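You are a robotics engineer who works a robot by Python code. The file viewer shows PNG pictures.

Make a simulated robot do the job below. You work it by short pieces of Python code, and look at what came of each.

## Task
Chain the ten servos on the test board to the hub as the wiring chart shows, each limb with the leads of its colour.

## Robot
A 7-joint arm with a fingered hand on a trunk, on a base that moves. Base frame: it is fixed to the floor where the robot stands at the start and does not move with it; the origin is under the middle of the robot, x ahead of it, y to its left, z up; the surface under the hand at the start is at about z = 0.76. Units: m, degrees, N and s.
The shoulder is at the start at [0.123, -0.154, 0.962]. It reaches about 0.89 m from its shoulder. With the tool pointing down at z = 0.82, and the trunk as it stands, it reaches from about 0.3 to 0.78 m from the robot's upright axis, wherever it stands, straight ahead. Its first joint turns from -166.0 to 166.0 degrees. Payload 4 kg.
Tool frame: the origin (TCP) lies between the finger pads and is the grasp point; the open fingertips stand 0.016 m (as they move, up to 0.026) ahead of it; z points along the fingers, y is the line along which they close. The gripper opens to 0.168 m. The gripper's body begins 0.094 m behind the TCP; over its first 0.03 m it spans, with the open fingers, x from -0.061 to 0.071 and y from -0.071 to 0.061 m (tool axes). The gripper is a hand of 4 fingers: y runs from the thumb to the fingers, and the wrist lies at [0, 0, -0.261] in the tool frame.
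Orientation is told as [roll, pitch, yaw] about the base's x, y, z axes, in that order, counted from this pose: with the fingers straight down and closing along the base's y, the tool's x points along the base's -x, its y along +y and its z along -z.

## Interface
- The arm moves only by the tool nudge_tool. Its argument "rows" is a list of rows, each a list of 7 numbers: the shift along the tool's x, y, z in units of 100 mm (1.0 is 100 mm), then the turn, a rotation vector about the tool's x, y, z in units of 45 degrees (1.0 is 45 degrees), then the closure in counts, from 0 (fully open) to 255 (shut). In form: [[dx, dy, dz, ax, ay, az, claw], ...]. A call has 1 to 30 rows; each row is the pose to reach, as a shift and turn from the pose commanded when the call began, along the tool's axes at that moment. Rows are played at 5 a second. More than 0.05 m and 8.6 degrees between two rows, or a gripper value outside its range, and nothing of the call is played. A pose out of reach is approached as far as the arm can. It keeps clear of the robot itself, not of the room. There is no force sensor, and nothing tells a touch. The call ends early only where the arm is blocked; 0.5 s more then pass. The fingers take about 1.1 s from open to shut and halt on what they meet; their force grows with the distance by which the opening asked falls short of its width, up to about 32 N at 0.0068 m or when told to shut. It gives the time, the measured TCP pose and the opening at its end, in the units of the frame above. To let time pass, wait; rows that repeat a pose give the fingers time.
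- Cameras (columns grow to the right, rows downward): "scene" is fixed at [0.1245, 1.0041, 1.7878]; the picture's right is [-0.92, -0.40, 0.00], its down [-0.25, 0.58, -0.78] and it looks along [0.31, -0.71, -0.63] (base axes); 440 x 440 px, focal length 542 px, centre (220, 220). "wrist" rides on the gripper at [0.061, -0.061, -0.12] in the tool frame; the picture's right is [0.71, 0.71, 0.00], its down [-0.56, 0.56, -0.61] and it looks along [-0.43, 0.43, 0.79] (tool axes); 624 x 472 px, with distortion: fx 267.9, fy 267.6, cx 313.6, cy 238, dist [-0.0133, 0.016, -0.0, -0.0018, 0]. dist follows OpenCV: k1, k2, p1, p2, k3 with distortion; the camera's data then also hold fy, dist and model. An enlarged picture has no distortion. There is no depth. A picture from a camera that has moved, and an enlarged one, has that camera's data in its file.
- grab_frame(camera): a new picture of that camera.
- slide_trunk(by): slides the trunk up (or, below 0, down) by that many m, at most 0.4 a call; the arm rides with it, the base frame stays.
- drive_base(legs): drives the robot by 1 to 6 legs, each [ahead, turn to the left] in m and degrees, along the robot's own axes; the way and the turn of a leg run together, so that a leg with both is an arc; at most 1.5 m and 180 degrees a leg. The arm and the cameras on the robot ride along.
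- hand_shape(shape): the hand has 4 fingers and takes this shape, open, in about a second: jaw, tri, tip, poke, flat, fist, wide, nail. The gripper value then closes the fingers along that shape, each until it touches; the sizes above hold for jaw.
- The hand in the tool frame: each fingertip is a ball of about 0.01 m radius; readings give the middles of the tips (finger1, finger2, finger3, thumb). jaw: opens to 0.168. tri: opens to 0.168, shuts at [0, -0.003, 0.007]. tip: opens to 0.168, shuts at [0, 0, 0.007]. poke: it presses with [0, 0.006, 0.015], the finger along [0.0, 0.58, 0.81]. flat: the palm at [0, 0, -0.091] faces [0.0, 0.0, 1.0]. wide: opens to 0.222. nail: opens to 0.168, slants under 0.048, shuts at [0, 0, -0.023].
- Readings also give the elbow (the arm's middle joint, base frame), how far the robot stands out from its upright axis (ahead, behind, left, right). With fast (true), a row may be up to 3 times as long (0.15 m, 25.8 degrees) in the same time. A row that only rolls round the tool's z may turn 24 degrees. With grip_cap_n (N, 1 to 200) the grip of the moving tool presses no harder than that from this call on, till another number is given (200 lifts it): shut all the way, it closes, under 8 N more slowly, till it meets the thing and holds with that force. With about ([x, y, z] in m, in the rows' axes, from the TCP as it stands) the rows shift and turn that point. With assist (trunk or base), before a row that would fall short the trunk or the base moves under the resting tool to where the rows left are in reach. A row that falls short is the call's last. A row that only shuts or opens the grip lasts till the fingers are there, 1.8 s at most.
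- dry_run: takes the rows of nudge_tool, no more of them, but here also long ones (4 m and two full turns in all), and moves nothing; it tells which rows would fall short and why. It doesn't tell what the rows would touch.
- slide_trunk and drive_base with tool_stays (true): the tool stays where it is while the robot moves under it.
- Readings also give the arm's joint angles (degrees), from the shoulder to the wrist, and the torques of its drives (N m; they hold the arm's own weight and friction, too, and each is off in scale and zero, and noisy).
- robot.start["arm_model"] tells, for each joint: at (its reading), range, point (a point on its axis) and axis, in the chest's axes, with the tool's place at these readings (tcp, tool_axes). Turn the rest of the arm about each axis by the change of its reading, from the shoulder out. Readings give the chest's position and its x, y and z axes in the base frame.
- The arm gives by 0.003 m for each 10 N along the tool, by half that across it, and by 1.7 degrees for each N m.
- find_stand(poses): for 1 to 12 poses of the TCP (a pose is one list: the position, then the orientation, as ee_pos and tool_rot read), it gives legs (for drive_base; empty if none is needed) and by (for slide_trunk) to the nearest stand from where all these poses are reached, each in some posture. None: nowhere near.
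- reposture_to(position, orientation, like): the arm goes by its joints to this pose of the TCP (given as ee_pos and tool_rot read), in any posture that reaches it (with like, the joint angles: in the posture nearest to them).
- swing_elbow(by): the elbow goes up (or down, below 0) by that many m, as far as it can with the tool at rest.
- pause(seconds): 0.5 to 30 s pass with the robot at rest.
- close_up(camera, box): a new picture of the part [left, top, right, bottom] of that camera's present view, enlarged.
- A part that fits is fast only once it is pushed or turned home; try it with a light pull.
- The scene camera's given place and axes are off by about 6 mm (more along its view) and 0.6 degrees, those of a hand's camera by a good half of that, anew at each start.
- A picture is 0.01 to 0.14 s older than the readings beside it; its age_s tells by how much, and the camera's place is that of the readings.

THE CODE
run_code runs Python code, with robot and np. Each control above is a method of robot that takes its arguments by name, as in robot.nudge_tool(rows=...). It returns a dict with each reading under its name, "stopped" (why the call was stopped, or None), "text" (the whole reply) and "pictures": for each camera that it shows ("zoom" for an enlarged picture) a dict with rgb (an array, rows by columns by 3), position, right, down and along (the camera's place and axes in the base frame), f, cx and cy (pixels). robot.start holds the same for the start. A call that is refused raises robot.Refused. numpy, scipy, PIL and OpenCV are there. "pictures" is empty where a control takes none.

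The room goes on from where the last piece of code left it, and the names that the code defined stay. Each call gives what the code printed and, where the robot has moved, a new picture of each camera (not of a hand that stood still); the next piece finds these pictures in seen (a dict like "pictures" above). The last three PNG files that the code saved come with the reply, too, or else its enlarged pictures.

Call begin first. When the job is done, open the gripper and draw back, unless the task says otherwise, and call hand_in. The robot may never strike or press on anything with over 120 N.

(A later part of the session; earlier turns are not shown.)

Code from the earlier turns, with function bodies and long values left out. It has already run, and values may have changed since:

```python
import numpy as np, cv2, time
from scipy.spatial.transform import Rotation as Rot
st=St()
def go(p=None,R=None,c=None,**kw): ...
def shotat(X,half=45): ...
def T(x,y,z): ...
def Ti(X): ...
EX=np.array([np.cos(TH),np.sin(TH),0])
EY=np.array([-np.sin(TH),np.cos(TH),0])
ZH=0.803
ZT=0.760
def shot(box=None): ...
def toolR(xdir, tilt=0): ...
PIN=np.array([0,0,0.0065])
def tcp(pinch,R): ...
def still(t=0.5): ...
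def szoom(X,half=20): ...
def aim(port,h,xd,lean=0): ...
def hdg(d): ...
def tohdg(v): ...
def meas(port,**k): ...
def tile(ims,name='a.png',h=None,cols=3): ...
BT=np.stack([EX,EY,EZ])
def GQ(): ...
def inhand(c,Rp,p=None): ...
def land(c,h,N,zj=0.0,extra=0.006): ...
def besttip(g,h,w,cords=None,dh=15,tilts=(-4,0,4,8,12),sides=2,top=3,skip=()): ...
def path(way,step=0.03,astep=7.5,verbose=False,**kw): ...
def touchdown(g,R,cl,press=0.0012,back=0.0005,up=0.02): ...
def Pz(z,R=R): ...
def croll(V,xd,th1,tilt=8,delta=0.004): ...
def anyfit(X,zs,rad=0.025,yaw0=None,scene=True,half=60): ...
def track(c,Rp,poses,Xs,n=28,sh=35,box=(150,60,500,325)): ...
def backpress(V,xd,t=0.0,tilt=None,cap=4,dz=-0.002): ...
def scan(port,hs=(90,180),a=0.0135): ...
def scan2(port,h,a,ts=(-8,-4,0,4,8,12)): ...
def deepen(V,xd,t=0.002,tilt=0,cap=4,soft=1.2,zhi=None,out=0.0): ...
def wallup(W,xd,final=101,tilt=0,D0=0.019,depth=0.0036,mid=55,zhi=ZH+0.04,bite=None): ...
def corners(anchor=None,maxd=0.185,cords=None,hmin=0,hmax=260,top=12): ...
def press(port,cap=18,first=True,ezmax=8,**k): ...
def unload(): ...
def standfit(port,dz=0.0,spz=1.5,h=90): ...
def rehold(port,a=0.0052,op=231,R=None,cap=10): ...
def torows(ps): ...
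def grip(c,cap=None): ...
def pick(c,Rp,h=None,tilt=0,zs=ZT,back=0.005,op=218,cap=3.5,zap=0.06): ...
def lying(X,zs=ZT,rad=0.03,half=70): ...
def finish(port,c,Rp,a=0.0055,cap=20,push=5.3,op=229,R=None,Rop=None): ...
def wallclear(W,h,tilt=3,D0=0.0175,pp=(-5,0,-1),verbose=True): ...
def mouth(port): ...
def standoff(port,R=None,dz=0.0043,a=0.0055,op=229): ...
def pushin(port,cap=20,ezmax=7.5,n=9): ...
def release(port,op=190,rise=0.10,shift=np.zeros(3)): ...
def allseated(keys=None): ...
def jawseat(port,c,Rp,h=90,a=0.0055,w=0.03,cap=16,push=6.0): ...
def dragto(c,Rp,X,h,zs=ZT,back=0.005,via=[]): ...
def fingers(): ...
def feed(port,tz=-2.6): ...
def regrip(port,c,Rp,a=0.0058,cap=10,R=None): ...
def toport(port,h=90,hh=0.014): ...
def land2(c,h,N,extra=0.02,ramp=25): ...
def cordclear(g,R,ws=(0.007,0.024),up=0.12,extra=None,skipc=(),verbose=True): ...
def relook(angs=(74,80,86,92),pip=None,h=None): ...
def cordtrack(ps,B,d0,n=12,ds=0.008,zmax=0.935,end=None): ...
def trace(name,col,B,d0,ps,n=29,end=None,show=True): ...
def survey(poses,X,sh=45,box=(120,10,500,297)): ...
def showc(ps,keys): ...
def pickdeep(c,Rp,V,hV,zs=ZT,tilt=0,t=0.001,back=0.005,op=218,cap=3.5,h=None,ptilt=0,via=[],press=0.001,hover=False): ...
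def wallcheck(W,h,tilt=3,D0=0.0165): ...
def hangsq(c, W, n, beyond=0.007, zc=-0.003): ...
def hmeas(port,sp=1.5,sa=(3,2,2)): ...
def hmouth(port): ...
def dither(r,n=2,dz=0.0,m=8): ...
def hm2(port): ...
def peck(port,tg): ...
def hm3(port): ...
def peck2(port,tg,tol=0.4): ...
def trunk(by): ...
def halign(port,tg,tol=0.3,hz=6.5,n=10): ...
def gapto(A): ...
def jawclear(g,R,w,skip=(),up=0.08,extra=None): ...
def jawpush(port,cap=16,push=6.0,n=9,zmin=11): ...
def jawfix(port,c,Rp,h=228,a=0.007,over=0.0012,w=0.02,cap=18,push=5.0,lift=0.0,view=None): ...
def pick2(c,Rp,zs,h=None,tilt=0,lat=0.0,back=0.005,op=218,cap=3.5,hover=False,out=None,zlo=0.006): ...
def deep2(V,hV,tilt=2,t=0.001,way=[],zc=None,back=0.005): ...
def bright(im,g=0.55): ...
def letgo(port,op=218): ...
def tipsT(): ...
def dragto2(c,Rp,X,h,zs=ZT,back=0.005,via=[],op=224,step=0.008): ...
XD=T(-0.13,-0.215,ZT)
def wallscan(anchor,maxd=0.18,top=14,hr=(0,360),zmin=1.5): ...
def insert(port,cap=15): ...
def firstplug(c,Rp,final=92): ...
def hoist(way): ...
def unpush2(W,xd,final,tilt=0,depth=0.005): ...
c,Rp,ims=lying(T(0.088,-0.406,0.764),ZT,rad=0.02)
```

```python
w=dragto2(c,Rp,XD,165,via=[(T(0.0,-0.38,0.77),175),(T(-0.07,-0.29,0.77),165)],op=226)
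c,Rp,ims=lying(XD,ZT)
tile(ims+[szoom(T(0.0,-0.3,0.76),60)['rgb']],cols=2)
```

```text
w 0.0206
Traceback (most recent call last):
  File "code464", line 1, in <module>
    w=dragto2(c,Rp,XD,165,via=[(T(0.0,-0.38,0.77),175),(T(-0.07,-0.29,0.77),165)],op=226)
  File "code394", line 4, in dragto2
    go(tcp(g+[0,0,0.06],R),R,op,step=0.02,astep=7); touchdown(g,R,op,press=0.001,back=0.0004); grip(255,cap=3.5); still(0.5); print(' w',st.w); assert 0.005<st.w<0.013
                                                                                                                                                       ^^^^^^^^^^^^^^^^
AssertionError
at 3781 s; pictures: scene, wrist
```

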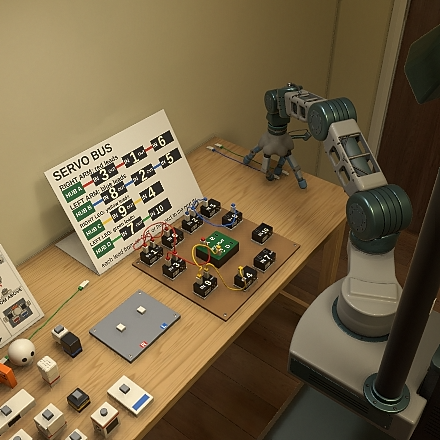

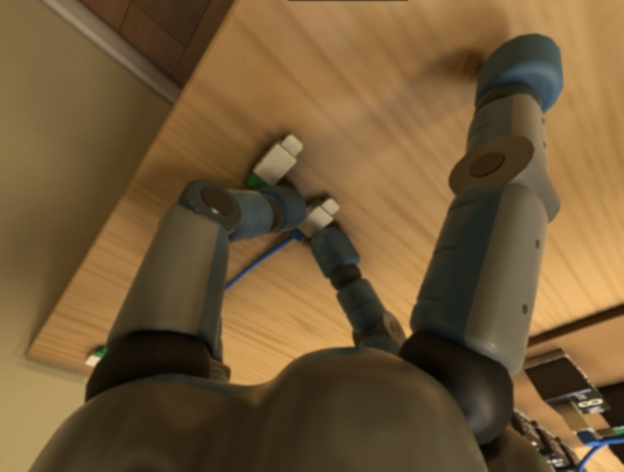

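```python
print(np.round(BT@(st.p-st.cp)*1000,1),st.tips, (st.p+st.R@PIN)[2]-ZT)
for i in range(5):
    go(st.cp+[0,0,0.0006]); still(0.5); print(st.w,np.round(st.tips[[1,3],1:]*1000,1).tolist(),round(((st.p+st.R@PIN)[2]-ZT)*1000,1))
    if st.w<0.0115: break
tile([shotat(c,40)['rgb']])
```

```text
[-0.4  1.9 -0.3] [[ 0.1104 -0.0003 -0.001 ]
 [ 0.0011  0.015   0.0045]
 [-0.1091 -0.0001 -0.0019]
 [-0.0001 -0.0163  0.0043]] 0.009400089100391695
0.0203 [[15.0, 4.5], [-16.3, 4.3]] 10.1
0.0203 [[15.0, 4.5], [-16.3, 4.3]] 10.1
0.0054 [[13.5, 7.9], [-14.7, 7.3]] 12.2
at 3784 s; pictures: scene, wrist, a.png
```

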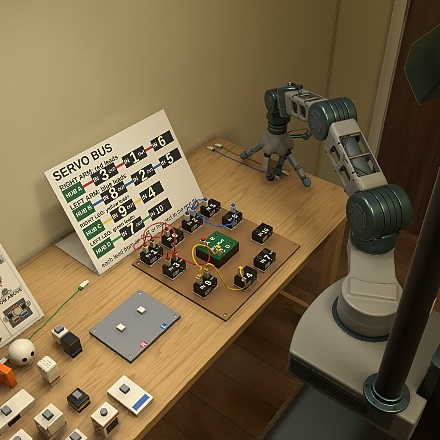

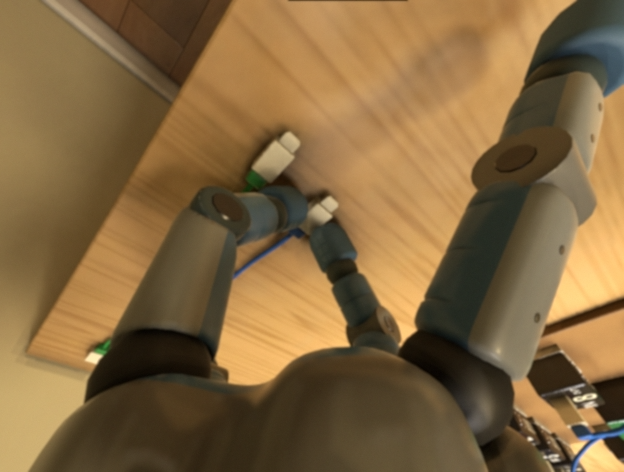

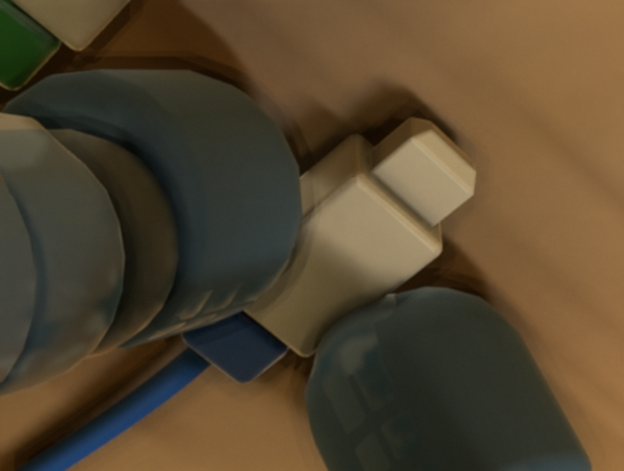

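```python
go(st.cp-[0,0,0.0005]); grip(255,cap=3.5); still(0.6); print(st.w,np.round(st.tips*1000,1).tolist(),round(((st.p+st.R@PIN)[2]-ZT)*1000,1))
go(st.cp+[0,0,0.003]-0.01*EX,step=0.002); still(0.5); print(st.w,np.round(st.tips*1000,1).tolist(),round(((st.p+st.R@PIN)[2]-ZT)*1000,1))
tile([shotat(c-0.01*EX,40)['rgb']])
```

```text
0.0068 [[110.7, 0.0, -2.5], [0.3, 13.4, 6.9], [-109.4, 0.1, -2.5], [-0.5, -14.0, 6.9]] 12.0
0.0063 [[110.7, 0.0, -2.5], [-0.3, 13.9, 6.4], [-109.4, 0.1, -2.5], [-0.6, -12.9, 7.0]] 12.9
at 3787 s; pictures: scene, wrist, a.png
```

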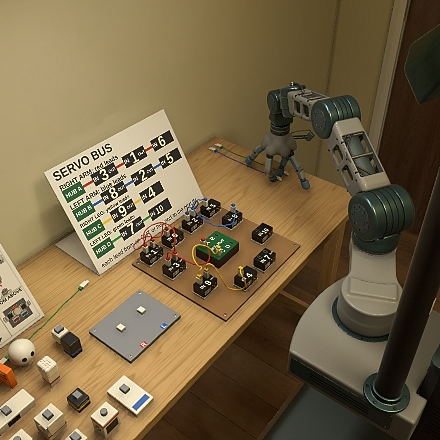

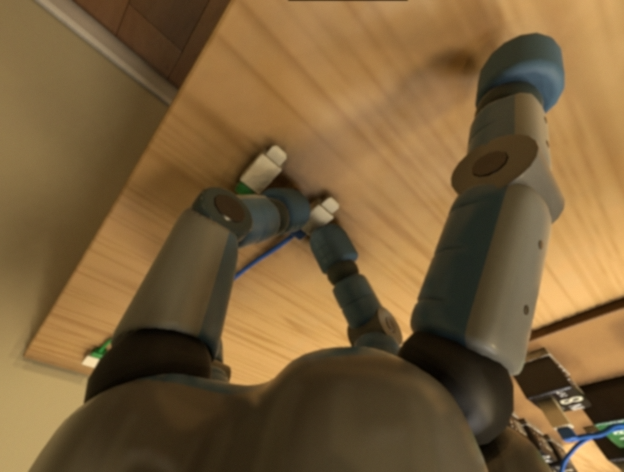

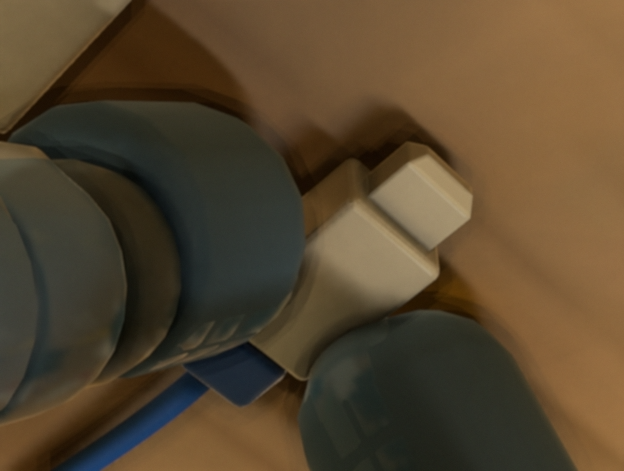

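```python
def dragon(X,h,via,z=None,step=0.008):
    z=st.cp[2]+0.001 if z is None else z; R2=toolR(hdg(h))
    way=[(np.r_[st.cp[:2],z],None,255,0.002)]+[(np.r_[v[:2],z],toolR(hdg(hv)),255,step) for v,hv in via]+[(np.r_[X[:2],z],R2,255,step),(None,None,255)]
    path(way,astep=4); w=st.w; print(' after drag w',w)
    path([(np.r_[X[:2],z-0.003]-0.004*hdg(h),None,255,0.002),(None,None,230),(None,None,218),(None,None,218),(np.r_[X[:2],z+0.02],None,218,0.006),(np.r_[X[:2],z+0.09],None,218,0.02)]); still(); return w
dragon(XD,165,[(T(0.0,-0.38,0.77),175),(T(-0.07,-0.29,0.77),165)])
c,Rp,ims=lying(XD,ZT)
tile(ims+[szoom(T(0.0,-0.3,0.76),60)['rgb']],cols=2)
```

```text
after drag w 0.0059
plug at [-0.1315 -0.2144  0.764 ] heading in table frame 163.0 fit 0.74 1.81 0.84
at 3801 s; pictures: scene, wrist, a.png
```

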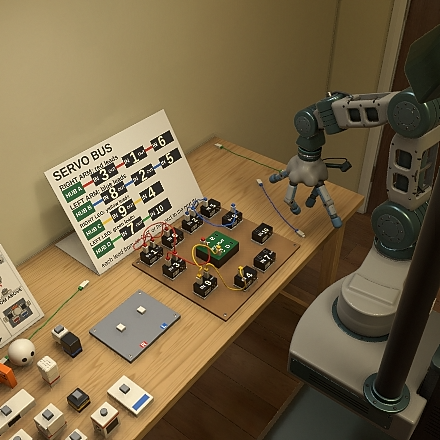

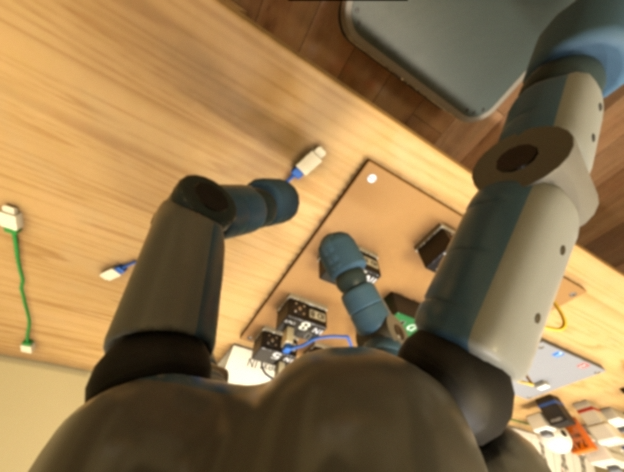

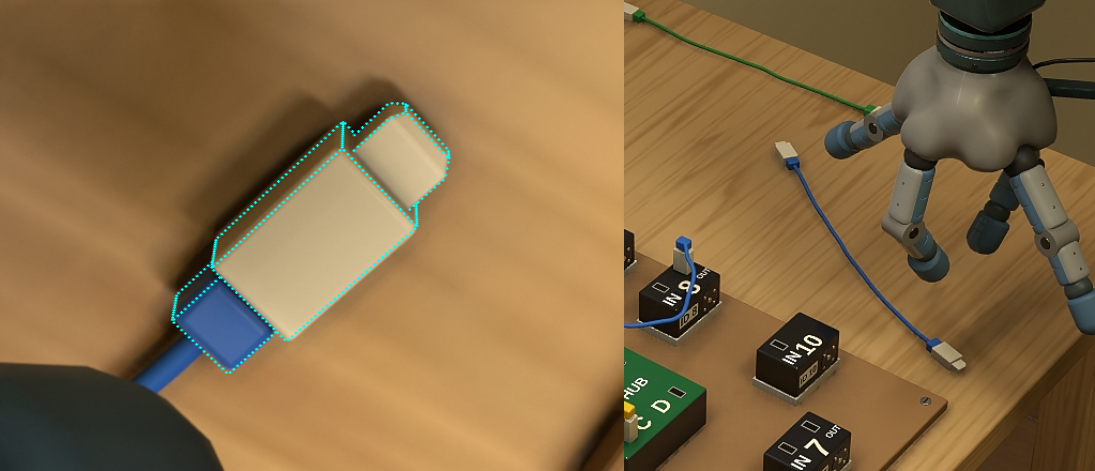

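```python
ims=firstplug(c,Rp,final=88)
tile([bright(i,0.8) for i in ims],cols=3)
```

```text
pick err [-1.1  1.3  2.2] [-0.9  1.5  1.8] w 0.009 [[15.2, 7.5], [-13.7, 7.1]]
 deepen err [-0.5  1.3 -1. ] 0.0082 0.0056
fit 1.6 0.63 {'pip': array([-5.2, -0.1, -2.3]), 'ang': -1.8, 'skew': array([-0.5,  2.9]), 'down': 0.2} w 0.0062
 wall err [-1.2  2.4 -2.7] 0.005
fit 1.05 {'pip': array([-1.5,  0.4, -0.4]), 'ang': 82.9, 'skew': array([3. , 3.5]), 'down': 82.1} w 0.005
at 3839 s; pictures: scene, wrist, a.png
```

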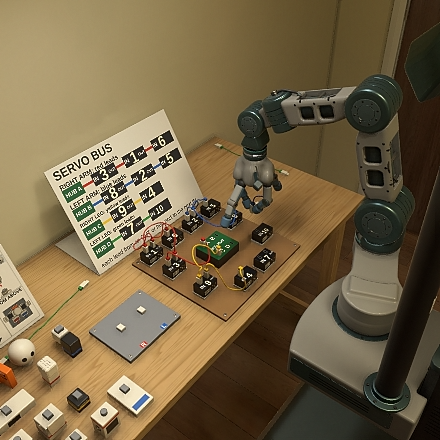

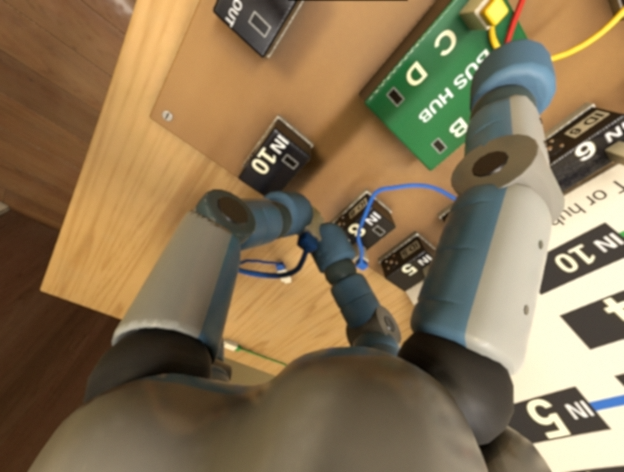

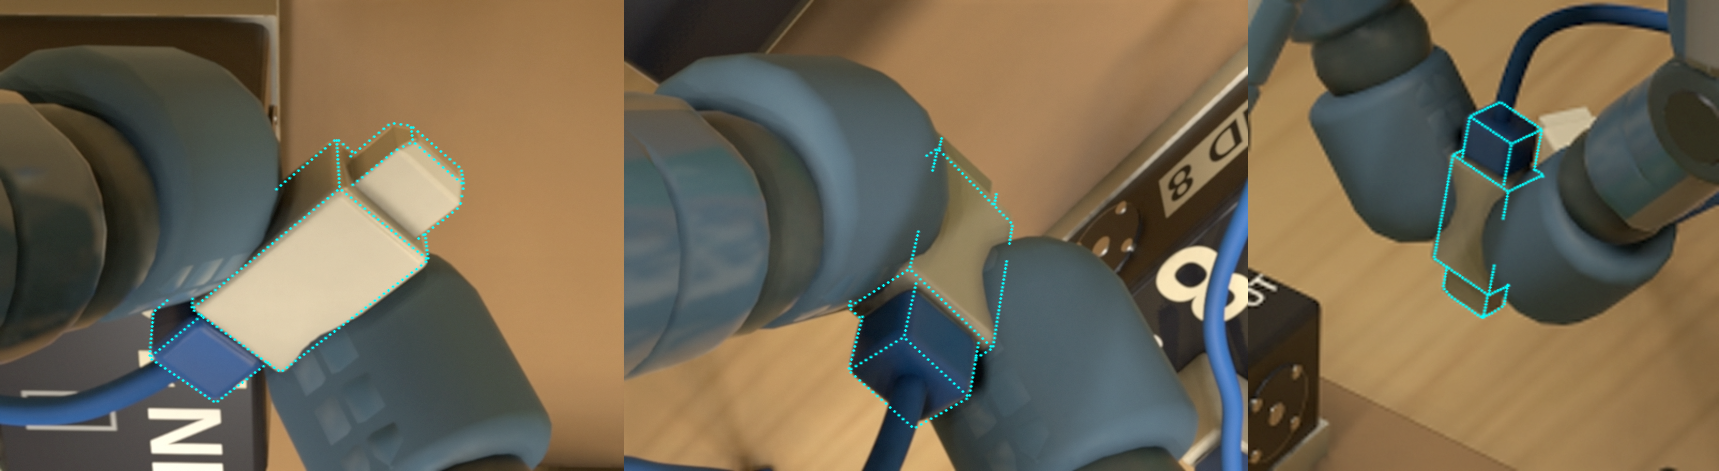

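```python
c2,Rp2,h2,ims=hoist([T(-0.06,-0.19,1.075)])
print(np.round(Ti(c2),4),h2,np.round(Ti(st.p),4))
tile(ims+[szoom(T(-0.05,-0.2,0.95),70)['rgb']],cols=3)
```

```text
0.0049
hanging at [-0.0832 -0.2239  0.868 ] face normal 159.7 down 90 fit 1.48
[-0.0832 -0.2239  0.868 ] 159.65377525598973 [-0.0614 -0.1885  1.0738]
at 3849 s; pictures: scene, wrist, a.png
```

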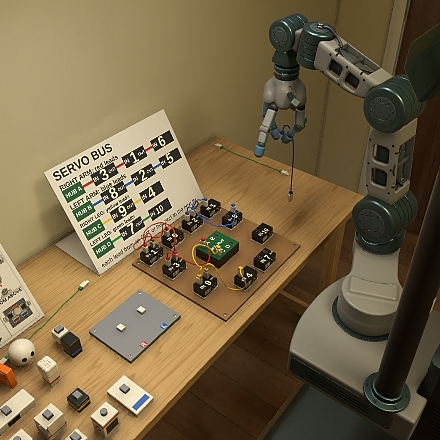

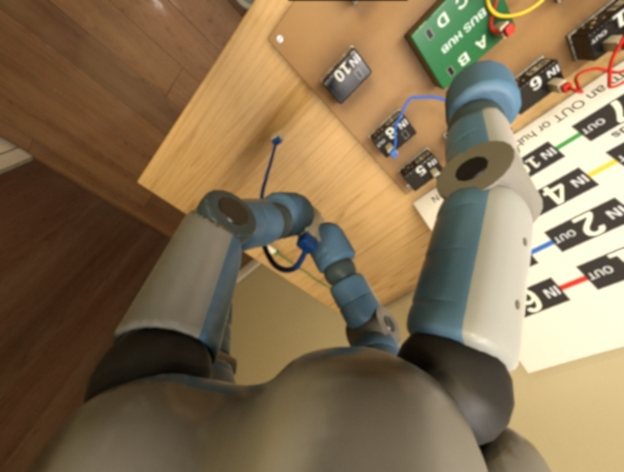

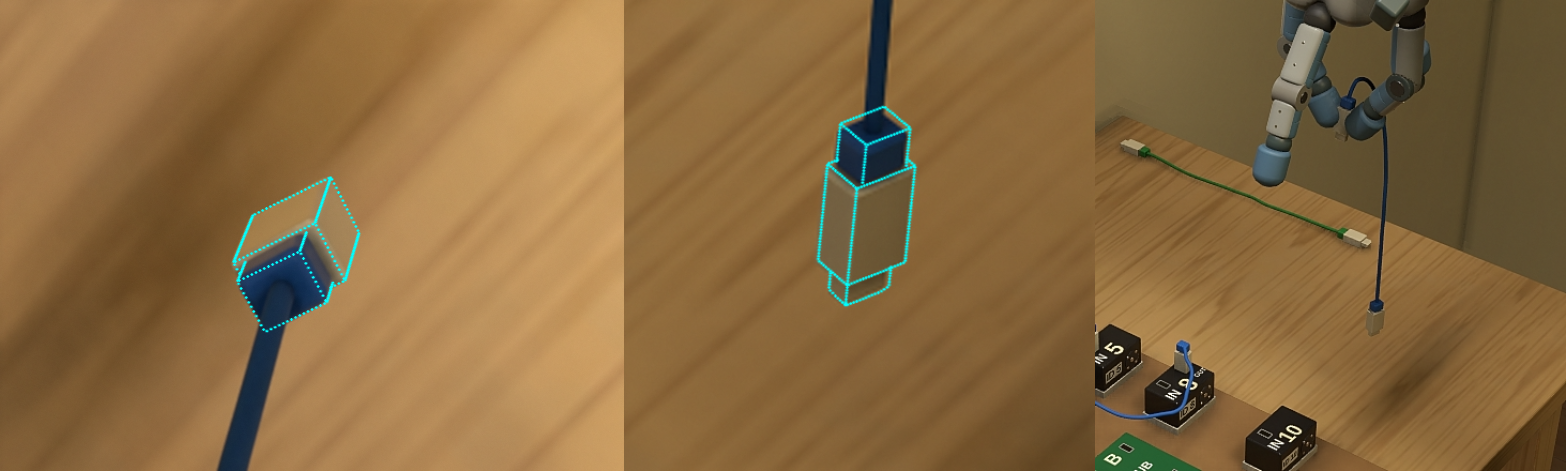

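```python
X,hh=land(c2,0,T(-0.10,-0.208,ZT),extra=0.02)
print(np.round(Ti(X),4),hh)
cs,Rs,ims=anyfit(T(-0.067,-0.22,0.764),ZT,rad=0.03)
tile(ims+[szoom(T(-0.03,-0.2,0.85),60)['rgb']],cols=3)
```

```text
hanging at [-0.1018 -0.2074  0.792 ] face normal 157.9 down 89 fit 1.7
[-0.05   -0.2284  0.756 ] -22.139762714252953
 plug [-0.0829 -0.2141  0.764 ] hdg 162.6 slope 3.3 width elev 2.7 normal elev 85.7
  fit 1.47 2.37 side False
at 3858 s; pictures: scene, wrist, a.png
```

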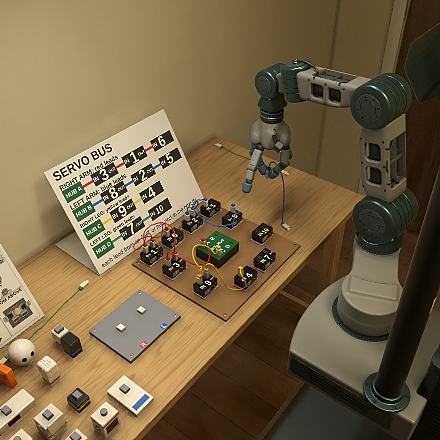

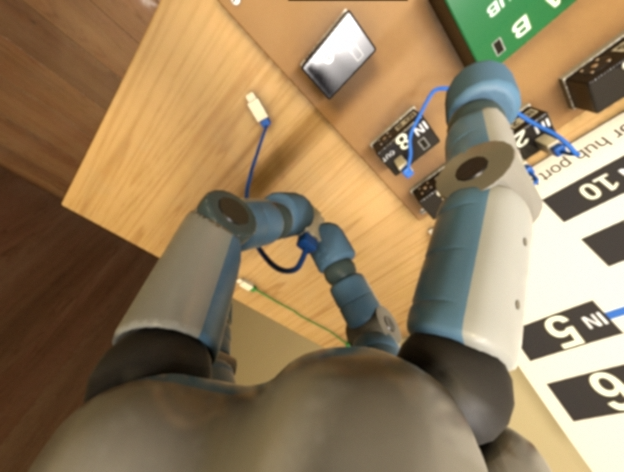

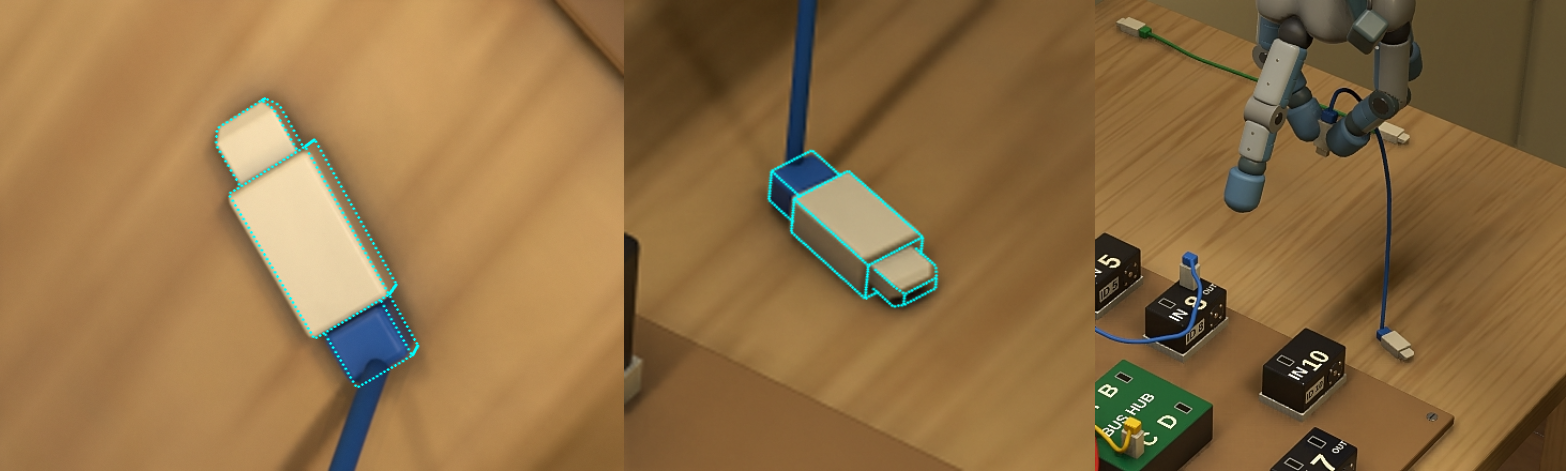

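```python
st.ct,st.Rt,st.d=st.hold; grip(255,cap=5)
R=toolR(hdg(90),5)
path([(T(0.015,-0.19,0.925),R,255,0.012),(T(0.052,-0.125,0.875),R,255,0.010)]); still()
ims=relook(angs=(76,82,88))
tile([bright(i,0.7) for i in ims]+[shot()['rgb'],szoom(T(0.03,-0.13,0.82),35)['rgb']],cols=2)
```

```text
fit 0.87 {'pip': array([-2.4,  0.1,  0.2]), 'ang': 81.7, 'skew': array([1. , 4.3]), 'down': 86.4} w 0.0038
at 3863 s; pictures: scene, wrist, a.png
```

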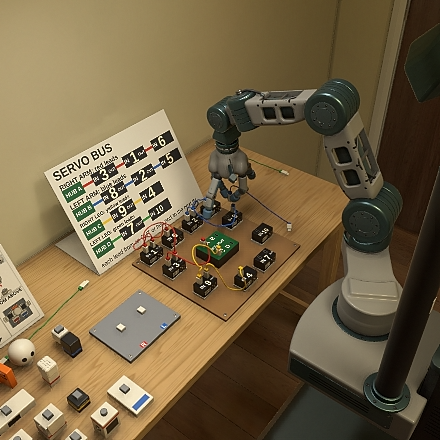

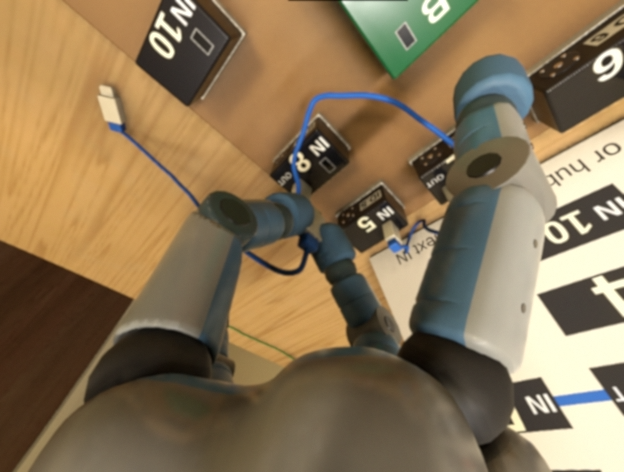

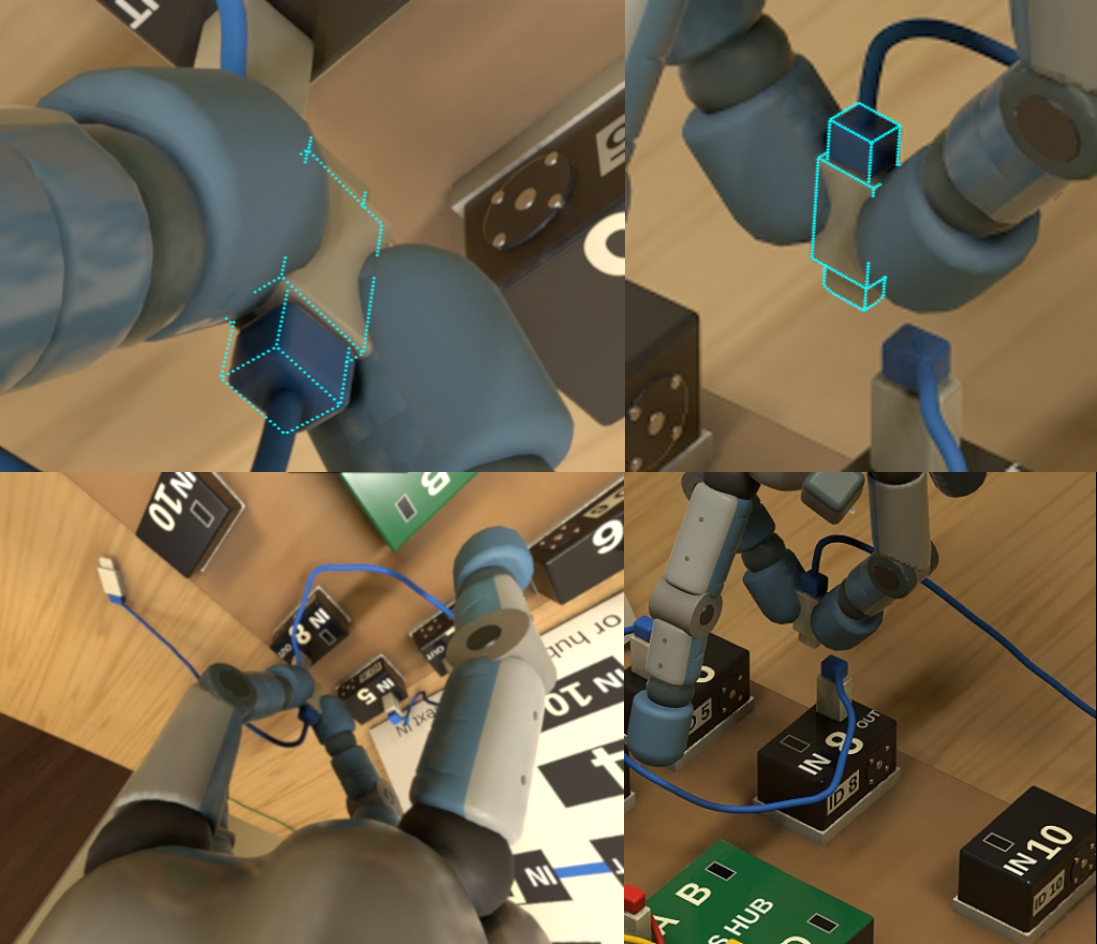

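```python
ims=toport('8i',90)
tile([bright(i,0.7) for i in ims]+[shot()['rgb'],szoom(T(0.04,-0.11,0.82),30)['rgb']],cols=2); print(st.w, tipsT())
```

```text
tool hdg 94.5 tilt 8.3
 clear f1,f2,f3,th [[4.7, 5.3, 78.2, 5.4], [-0.7, 5.3, 65.4, 5.4], [-5.0, 5.3, 52.8, 5.4]]
  tip [-1.1  2.7 13.4] lean [-0.   0.5] yaw 0.8 pip [-1.8  0.5 -0.6] ang 81.2 cc 0.24 err [-0.8  2.1 -0.8]
0.0038 [[42, -9, 825], [61, -109, 836], [58, -209, 853], [40, -110, 836]]
at 3865 s; pictures: scene, wrist, a.png
```

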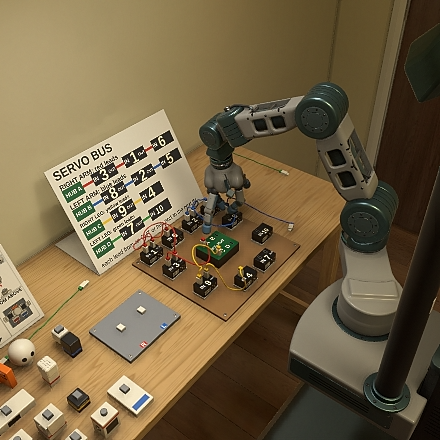

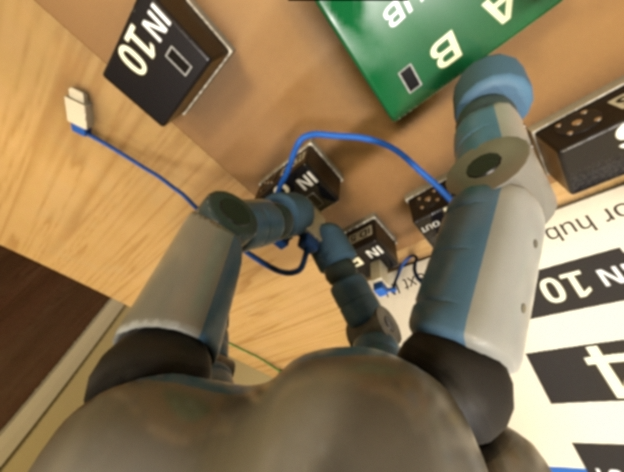

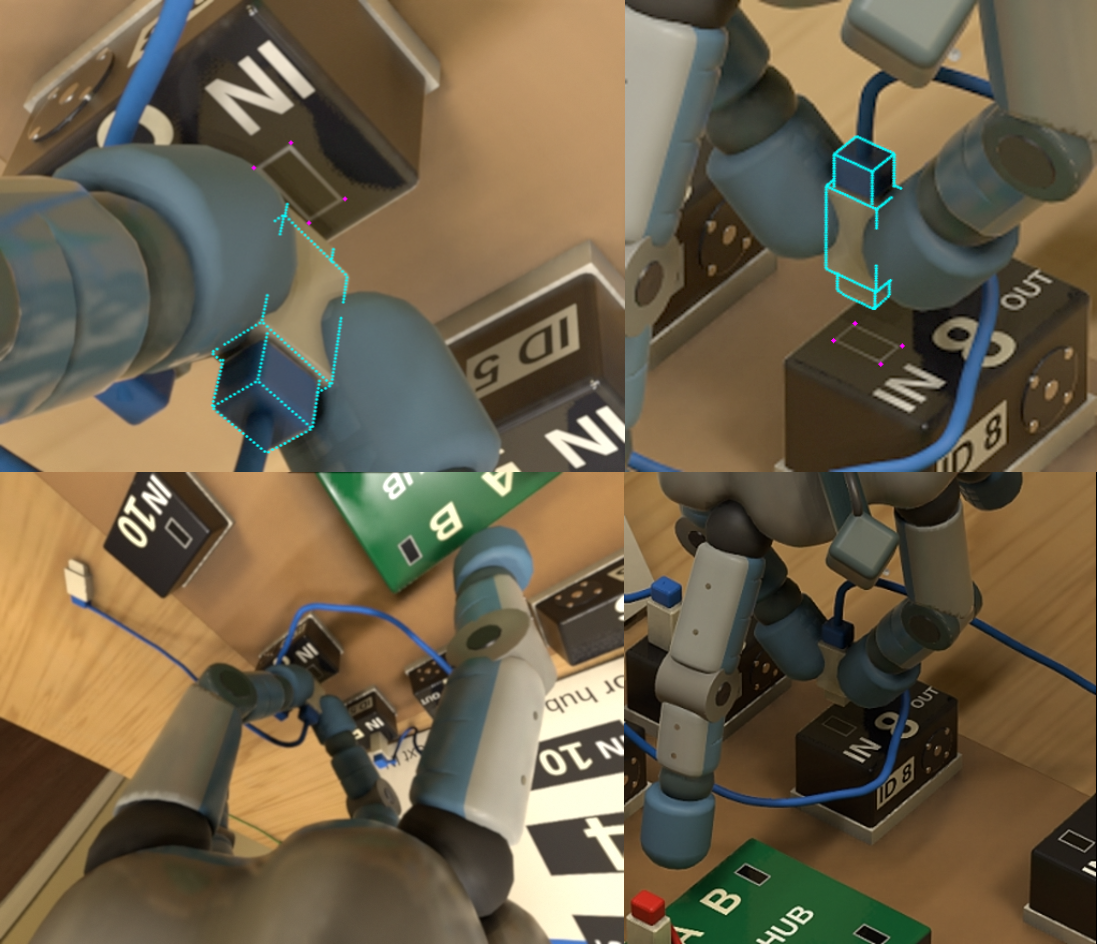

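```python
grip(255,cap=4); g=st.cp+st.cR@PIN; R=toolR(hdg(92.3),7); go(tcp(g,R),R,astep=2); still()
ims=meas('8i'); print(st.w,tipsT())
tile([bright(i,0.7) for i in ims])
```

```text
  tip [ 0.2  3.1 14.5] lean [3.4 1.8] yaw -0.1 pip [-1.1 -0.2 -0.9] ang 81.1 cc 0.23 err [-0.   1.1 -1.5]
0.005 [[46, -5, 828], [62, -110, 835], [56, -215, 853], [40, -111, 836]]
at 3867 s; pictures: scene, wrist, a.png
```

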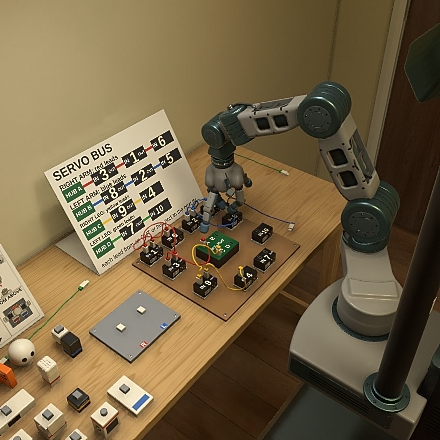

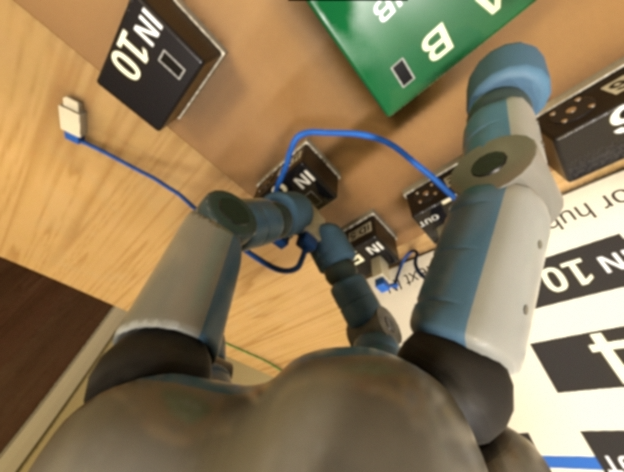

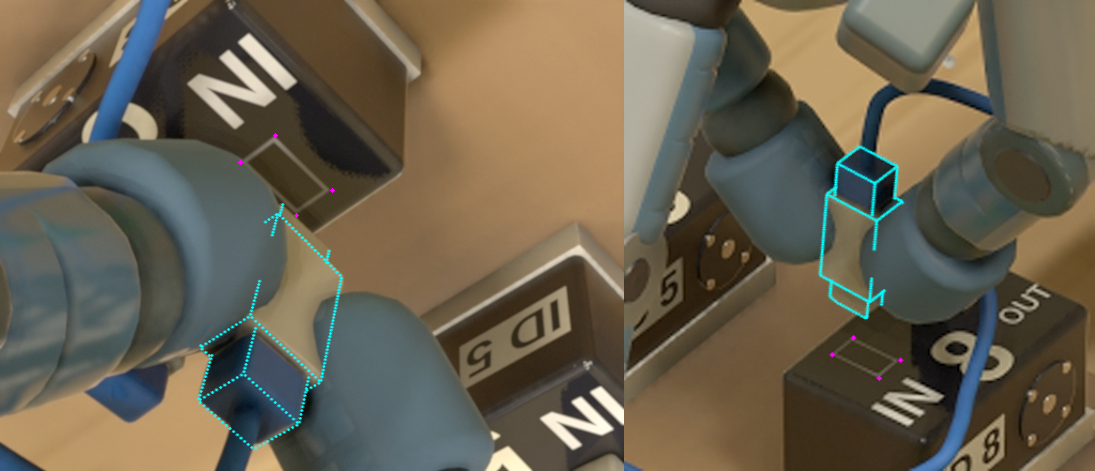

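```python
pp,R=aim('8i',0.008,hdg(90),lean=1.0); print(tohdg(R[:,0]),np.degrees(np.arcsin(-R[2,0])),np.degrees(np.arcsin(R[2,1])))
go(pp,R,step=0.003,astep=2); still(); ims=meas('8i'); print(tipsT())
ims=mouth('8i'); print(st.w,tipsT())
tile([bright(i,0.7) for i in ims])
```

```text
93.10439164552608 7.843021520762013 -3.3379185402391016
  tip [-0.9  2.1  7.2] lean [-0.8  0.7] yaw 0.4 pip [-1.1 -0.2 -1. ] ang 81.3 cc 0.21 err [-0.5  2.1 -1.1]
[[45, -5, 819], [62, -110, 828], [57, -216, 848], [41, -111, 829]]
  tip [-0.1 -0.7  3.5] lean [-0.9  0.8] yaw 0.7 pip [-1.2 -0.2 -1. ] ang 81.2 cc 0.21 err [-0.3  1.9 -1.3]
  tip [0.2 0.2 1.5] lean [-0.6 -0.9] yaw 0.9 pip [-1.  -0.1 -1. ] ang 82.9 cc 0.15 err [-0.4  1.7 -1.6]
0.0053 [[47, -7, 813], [63, -112, 822], [58, -218, 843], [42, -113, 823]]
at 3871 s; pictures: scene, wrist, a.png
```

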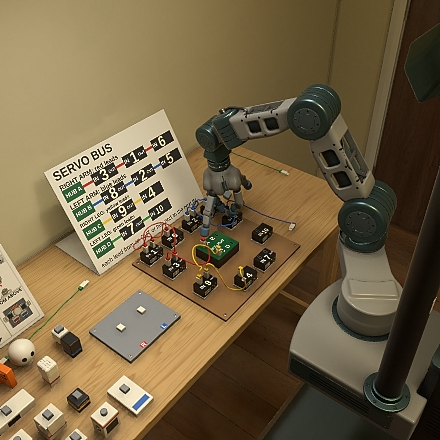

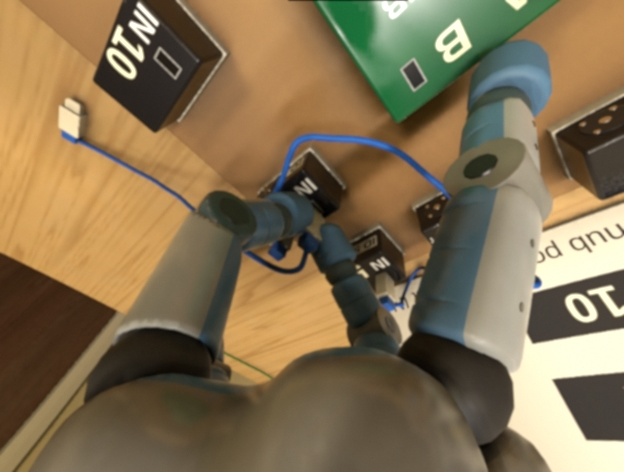

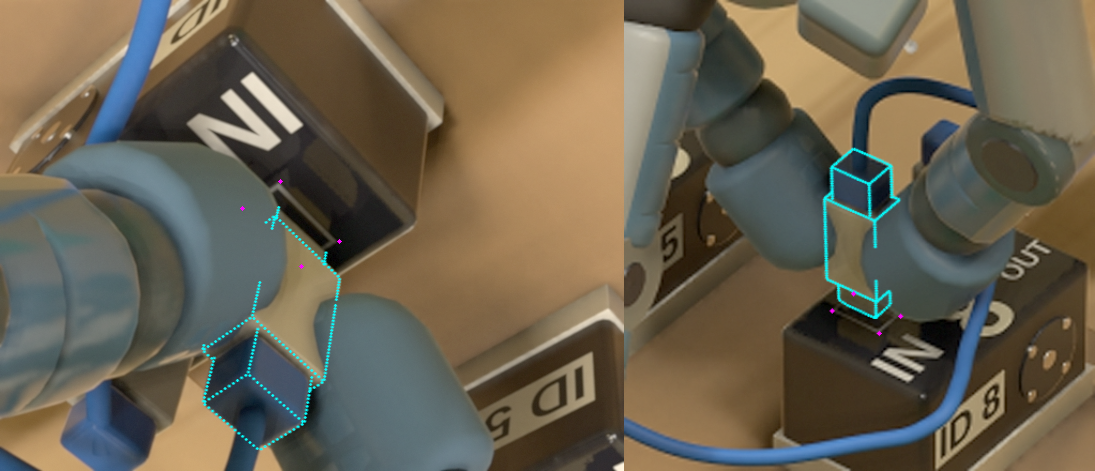

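```python
ims=feed('8i'); print(st.w,tipsT(),'hp',((st.p+st.R@PIN)[2]-ZH)*1000)
c,Rp,ims2=standfit('8i',0.0043,1.5,90)
tile([bright(i,0.7) for i in ims+ims2],cols=2)
```

```text
feed [(-0.3, -2.0), (0.5, 0.2), (-0.7, 0.4), (-1.5, 1.0), (-4.3, -0.4)] w 0.0055
  tip [ 1.4 -0.8 -2.2] lean [-2.7  2. ] yaw 1.2 pip [1.5 0.6 0.1] ang 80.0 cc 0.11 err [ 0.   2.9 -0.4]
0.0055 [[47, -5, 808], [63, -111, 816], [58, -216, 837], [42, -112, 817]] hp 13.273697237741855
  stand tip [ 0.4  0.2 -1.3] rot [ 1.1 -2.4  4.4] fit 1.38 0.11
at 3878 s; pictures: scene, wrist, a.png
```

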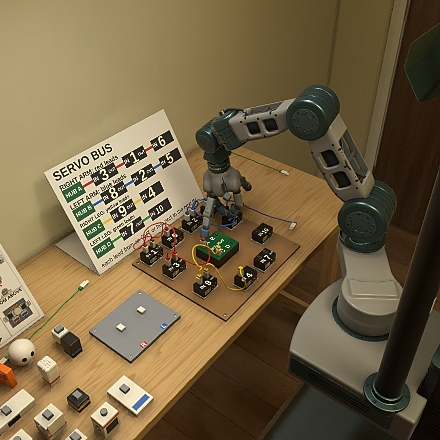

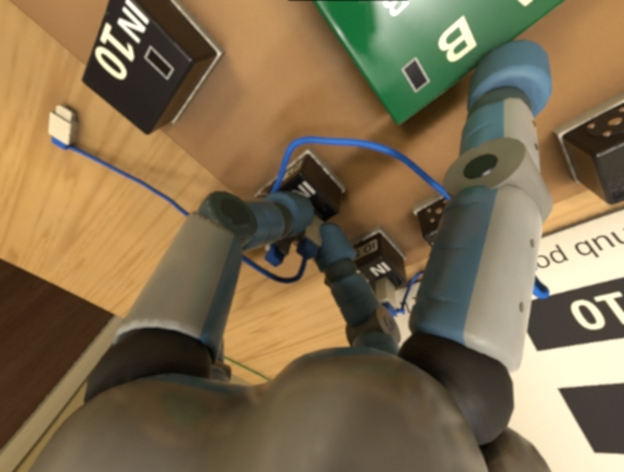

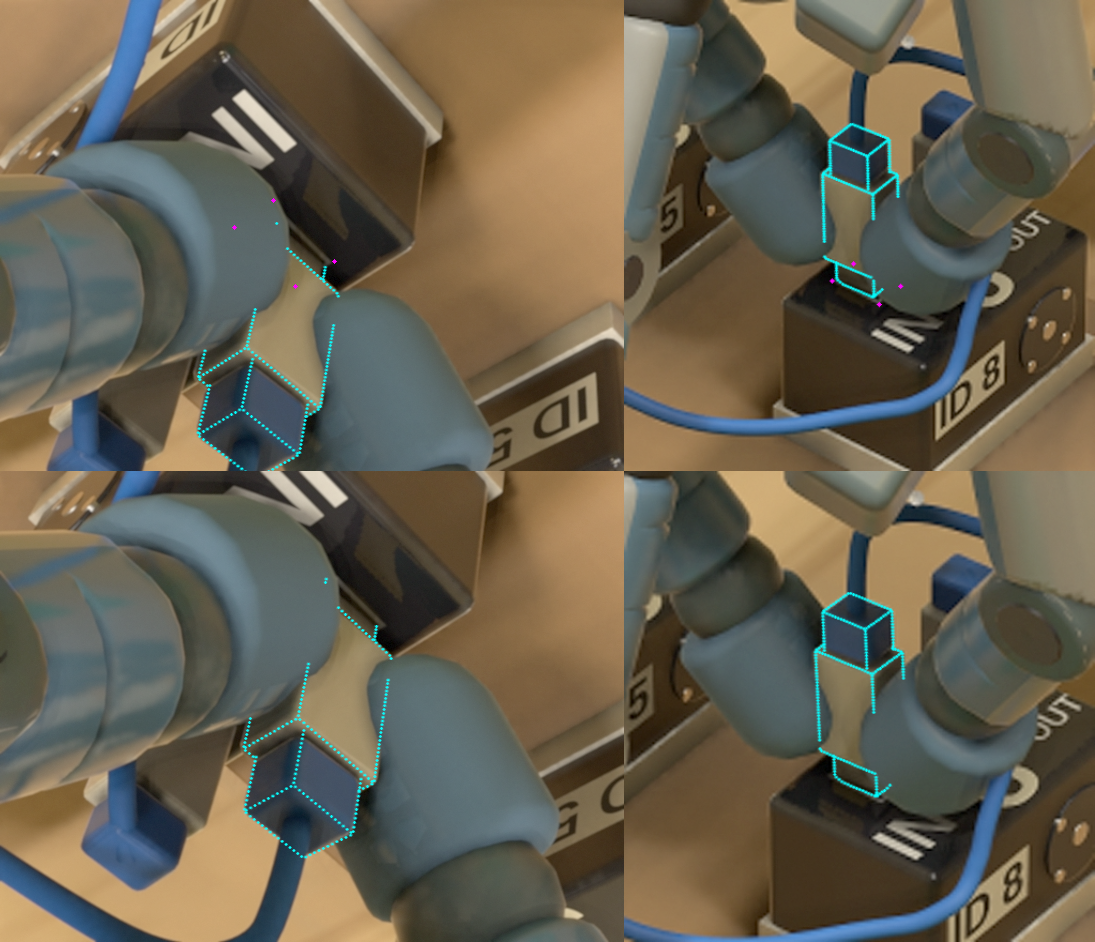

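```python
g=st.cp+st.cR@PIN; R=toolR(hdg(91.5),5.5)@Rot.from_rotvec([np.radians(-1),0,0]).as_matrix(); print(np.degrees(np.arcsin(R[2,1])))
go(tcp(g-0.0008*EX,R),R,astep=2); still(); grip(255,cap=7); still(0.5)
c,Rp,ims=standfit('8i',0.005,1.5,90); print(st.w,tipsT(),'hp',((st.p+st.R@PIN)[2]-ZH)*1000, BT@(st.p-st.cp)*1000)
go(st.cp-[0,0,0.0018]); still()
c,Rp,ims2=standfit('8i',0.0043,1.5,90); print(st.w,tipsT(),'hp',((st.p+st.R@PIN)[2]-ZH)*1000, BT@(st.p-st.cp)*1000)
tile([bright(i,0.7) for i in ims+ims2],cols=2)
```

```text
0.9953957340683594
  stand tip [ 0.6 -0.1 -1.5] rot [ 1.2 -2.3 -1.3] fit 1.19 0.14
0.0036 [[48, -16, 809], [61, -112, 816], [52, -210, 827], [40, -114, 816]] hp 13.529645560137915 [-2.1871  1.5504 -0.0955]
  stand tip [ 0.7 -0.4 -2.5] rot [ 2.  -3.7 -0.5] fit 1.08 0.16
0.0036 [[49, -16, 807], [62, -113, 816], [54, -211, 826], [41, -114, 815]] hp 11.83003978509445 [-0.8177  1.098   0.0045]
at 3881 s; pictures: scene, wrist, a.png
```

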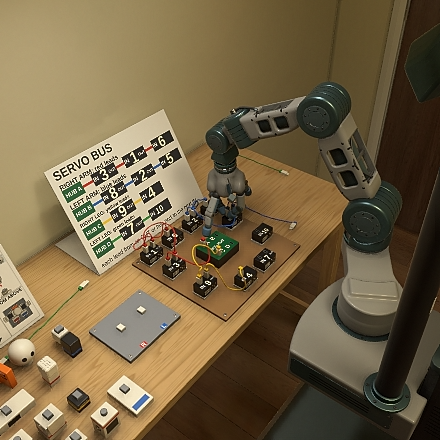

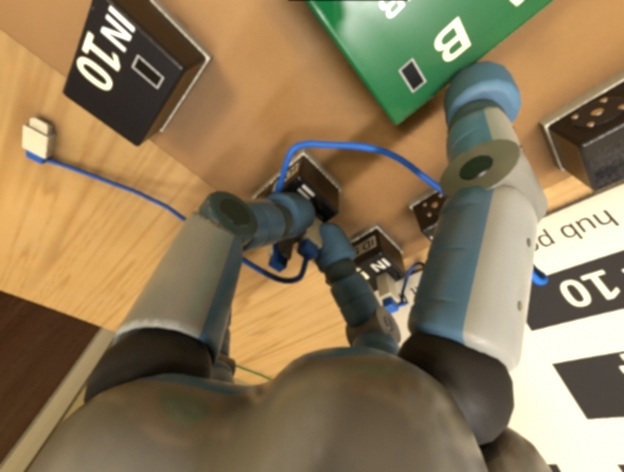

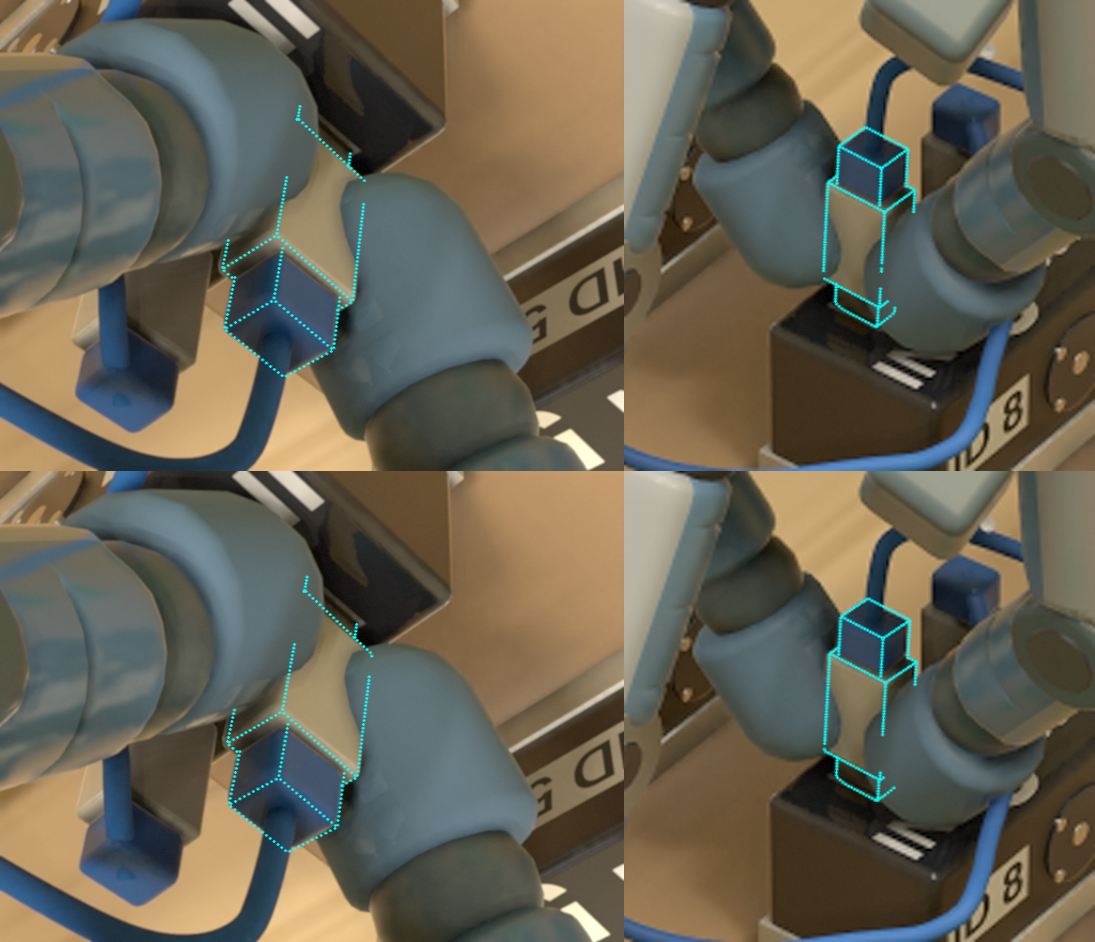

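```python
go(st.cp+0.001*EY-[0,0,0.0012]); still()
c,Rp,ims=standfit('8i',0.0043,1.5,90); print(st.w,tipsT(),'hp',((st.p+st.R@PIN)[2]-ZH)*1000, BT@(st.p-st.cp)*1000)
grip(255,cap=5)
c,Rp,ims2=standoff('8i',toolR(hdg(90.5),3),dz=0.0043,a=0.0058,op=231)
print(st.w,tipsT(),inhand(c,Rp))
tile([bright(i,0.7) for i in ims+ims2],cols=2)
```

```text
stand tip [ 0.6 -0.4 -2.6] rot [ 1.3 -1.4  0.5] fit 1.02 0.14
0.0037 [[49, -16, 807], [62, -112, 815], [53, -210, 825], [41, -114, 814]] hp 11.328982211748496 [-0.7312  0.5368  0.7045]
  stand tip [ 1.1 -0.  -2. ] rot [-1.3 -0.2 -6.9] fit 1.46 0.6
0.0161 [[50, 11, 836], [69, -112, 823], [53, -235, 849], [34, -113, 824]] {'pip': array([-5.1, -1.5, -0.8]), 'ang': 86.8, 'skew': array([ 7. , -0.8]), 'down': 83.1}
at 3886 s; pictures: scene, wrist, a.png
```

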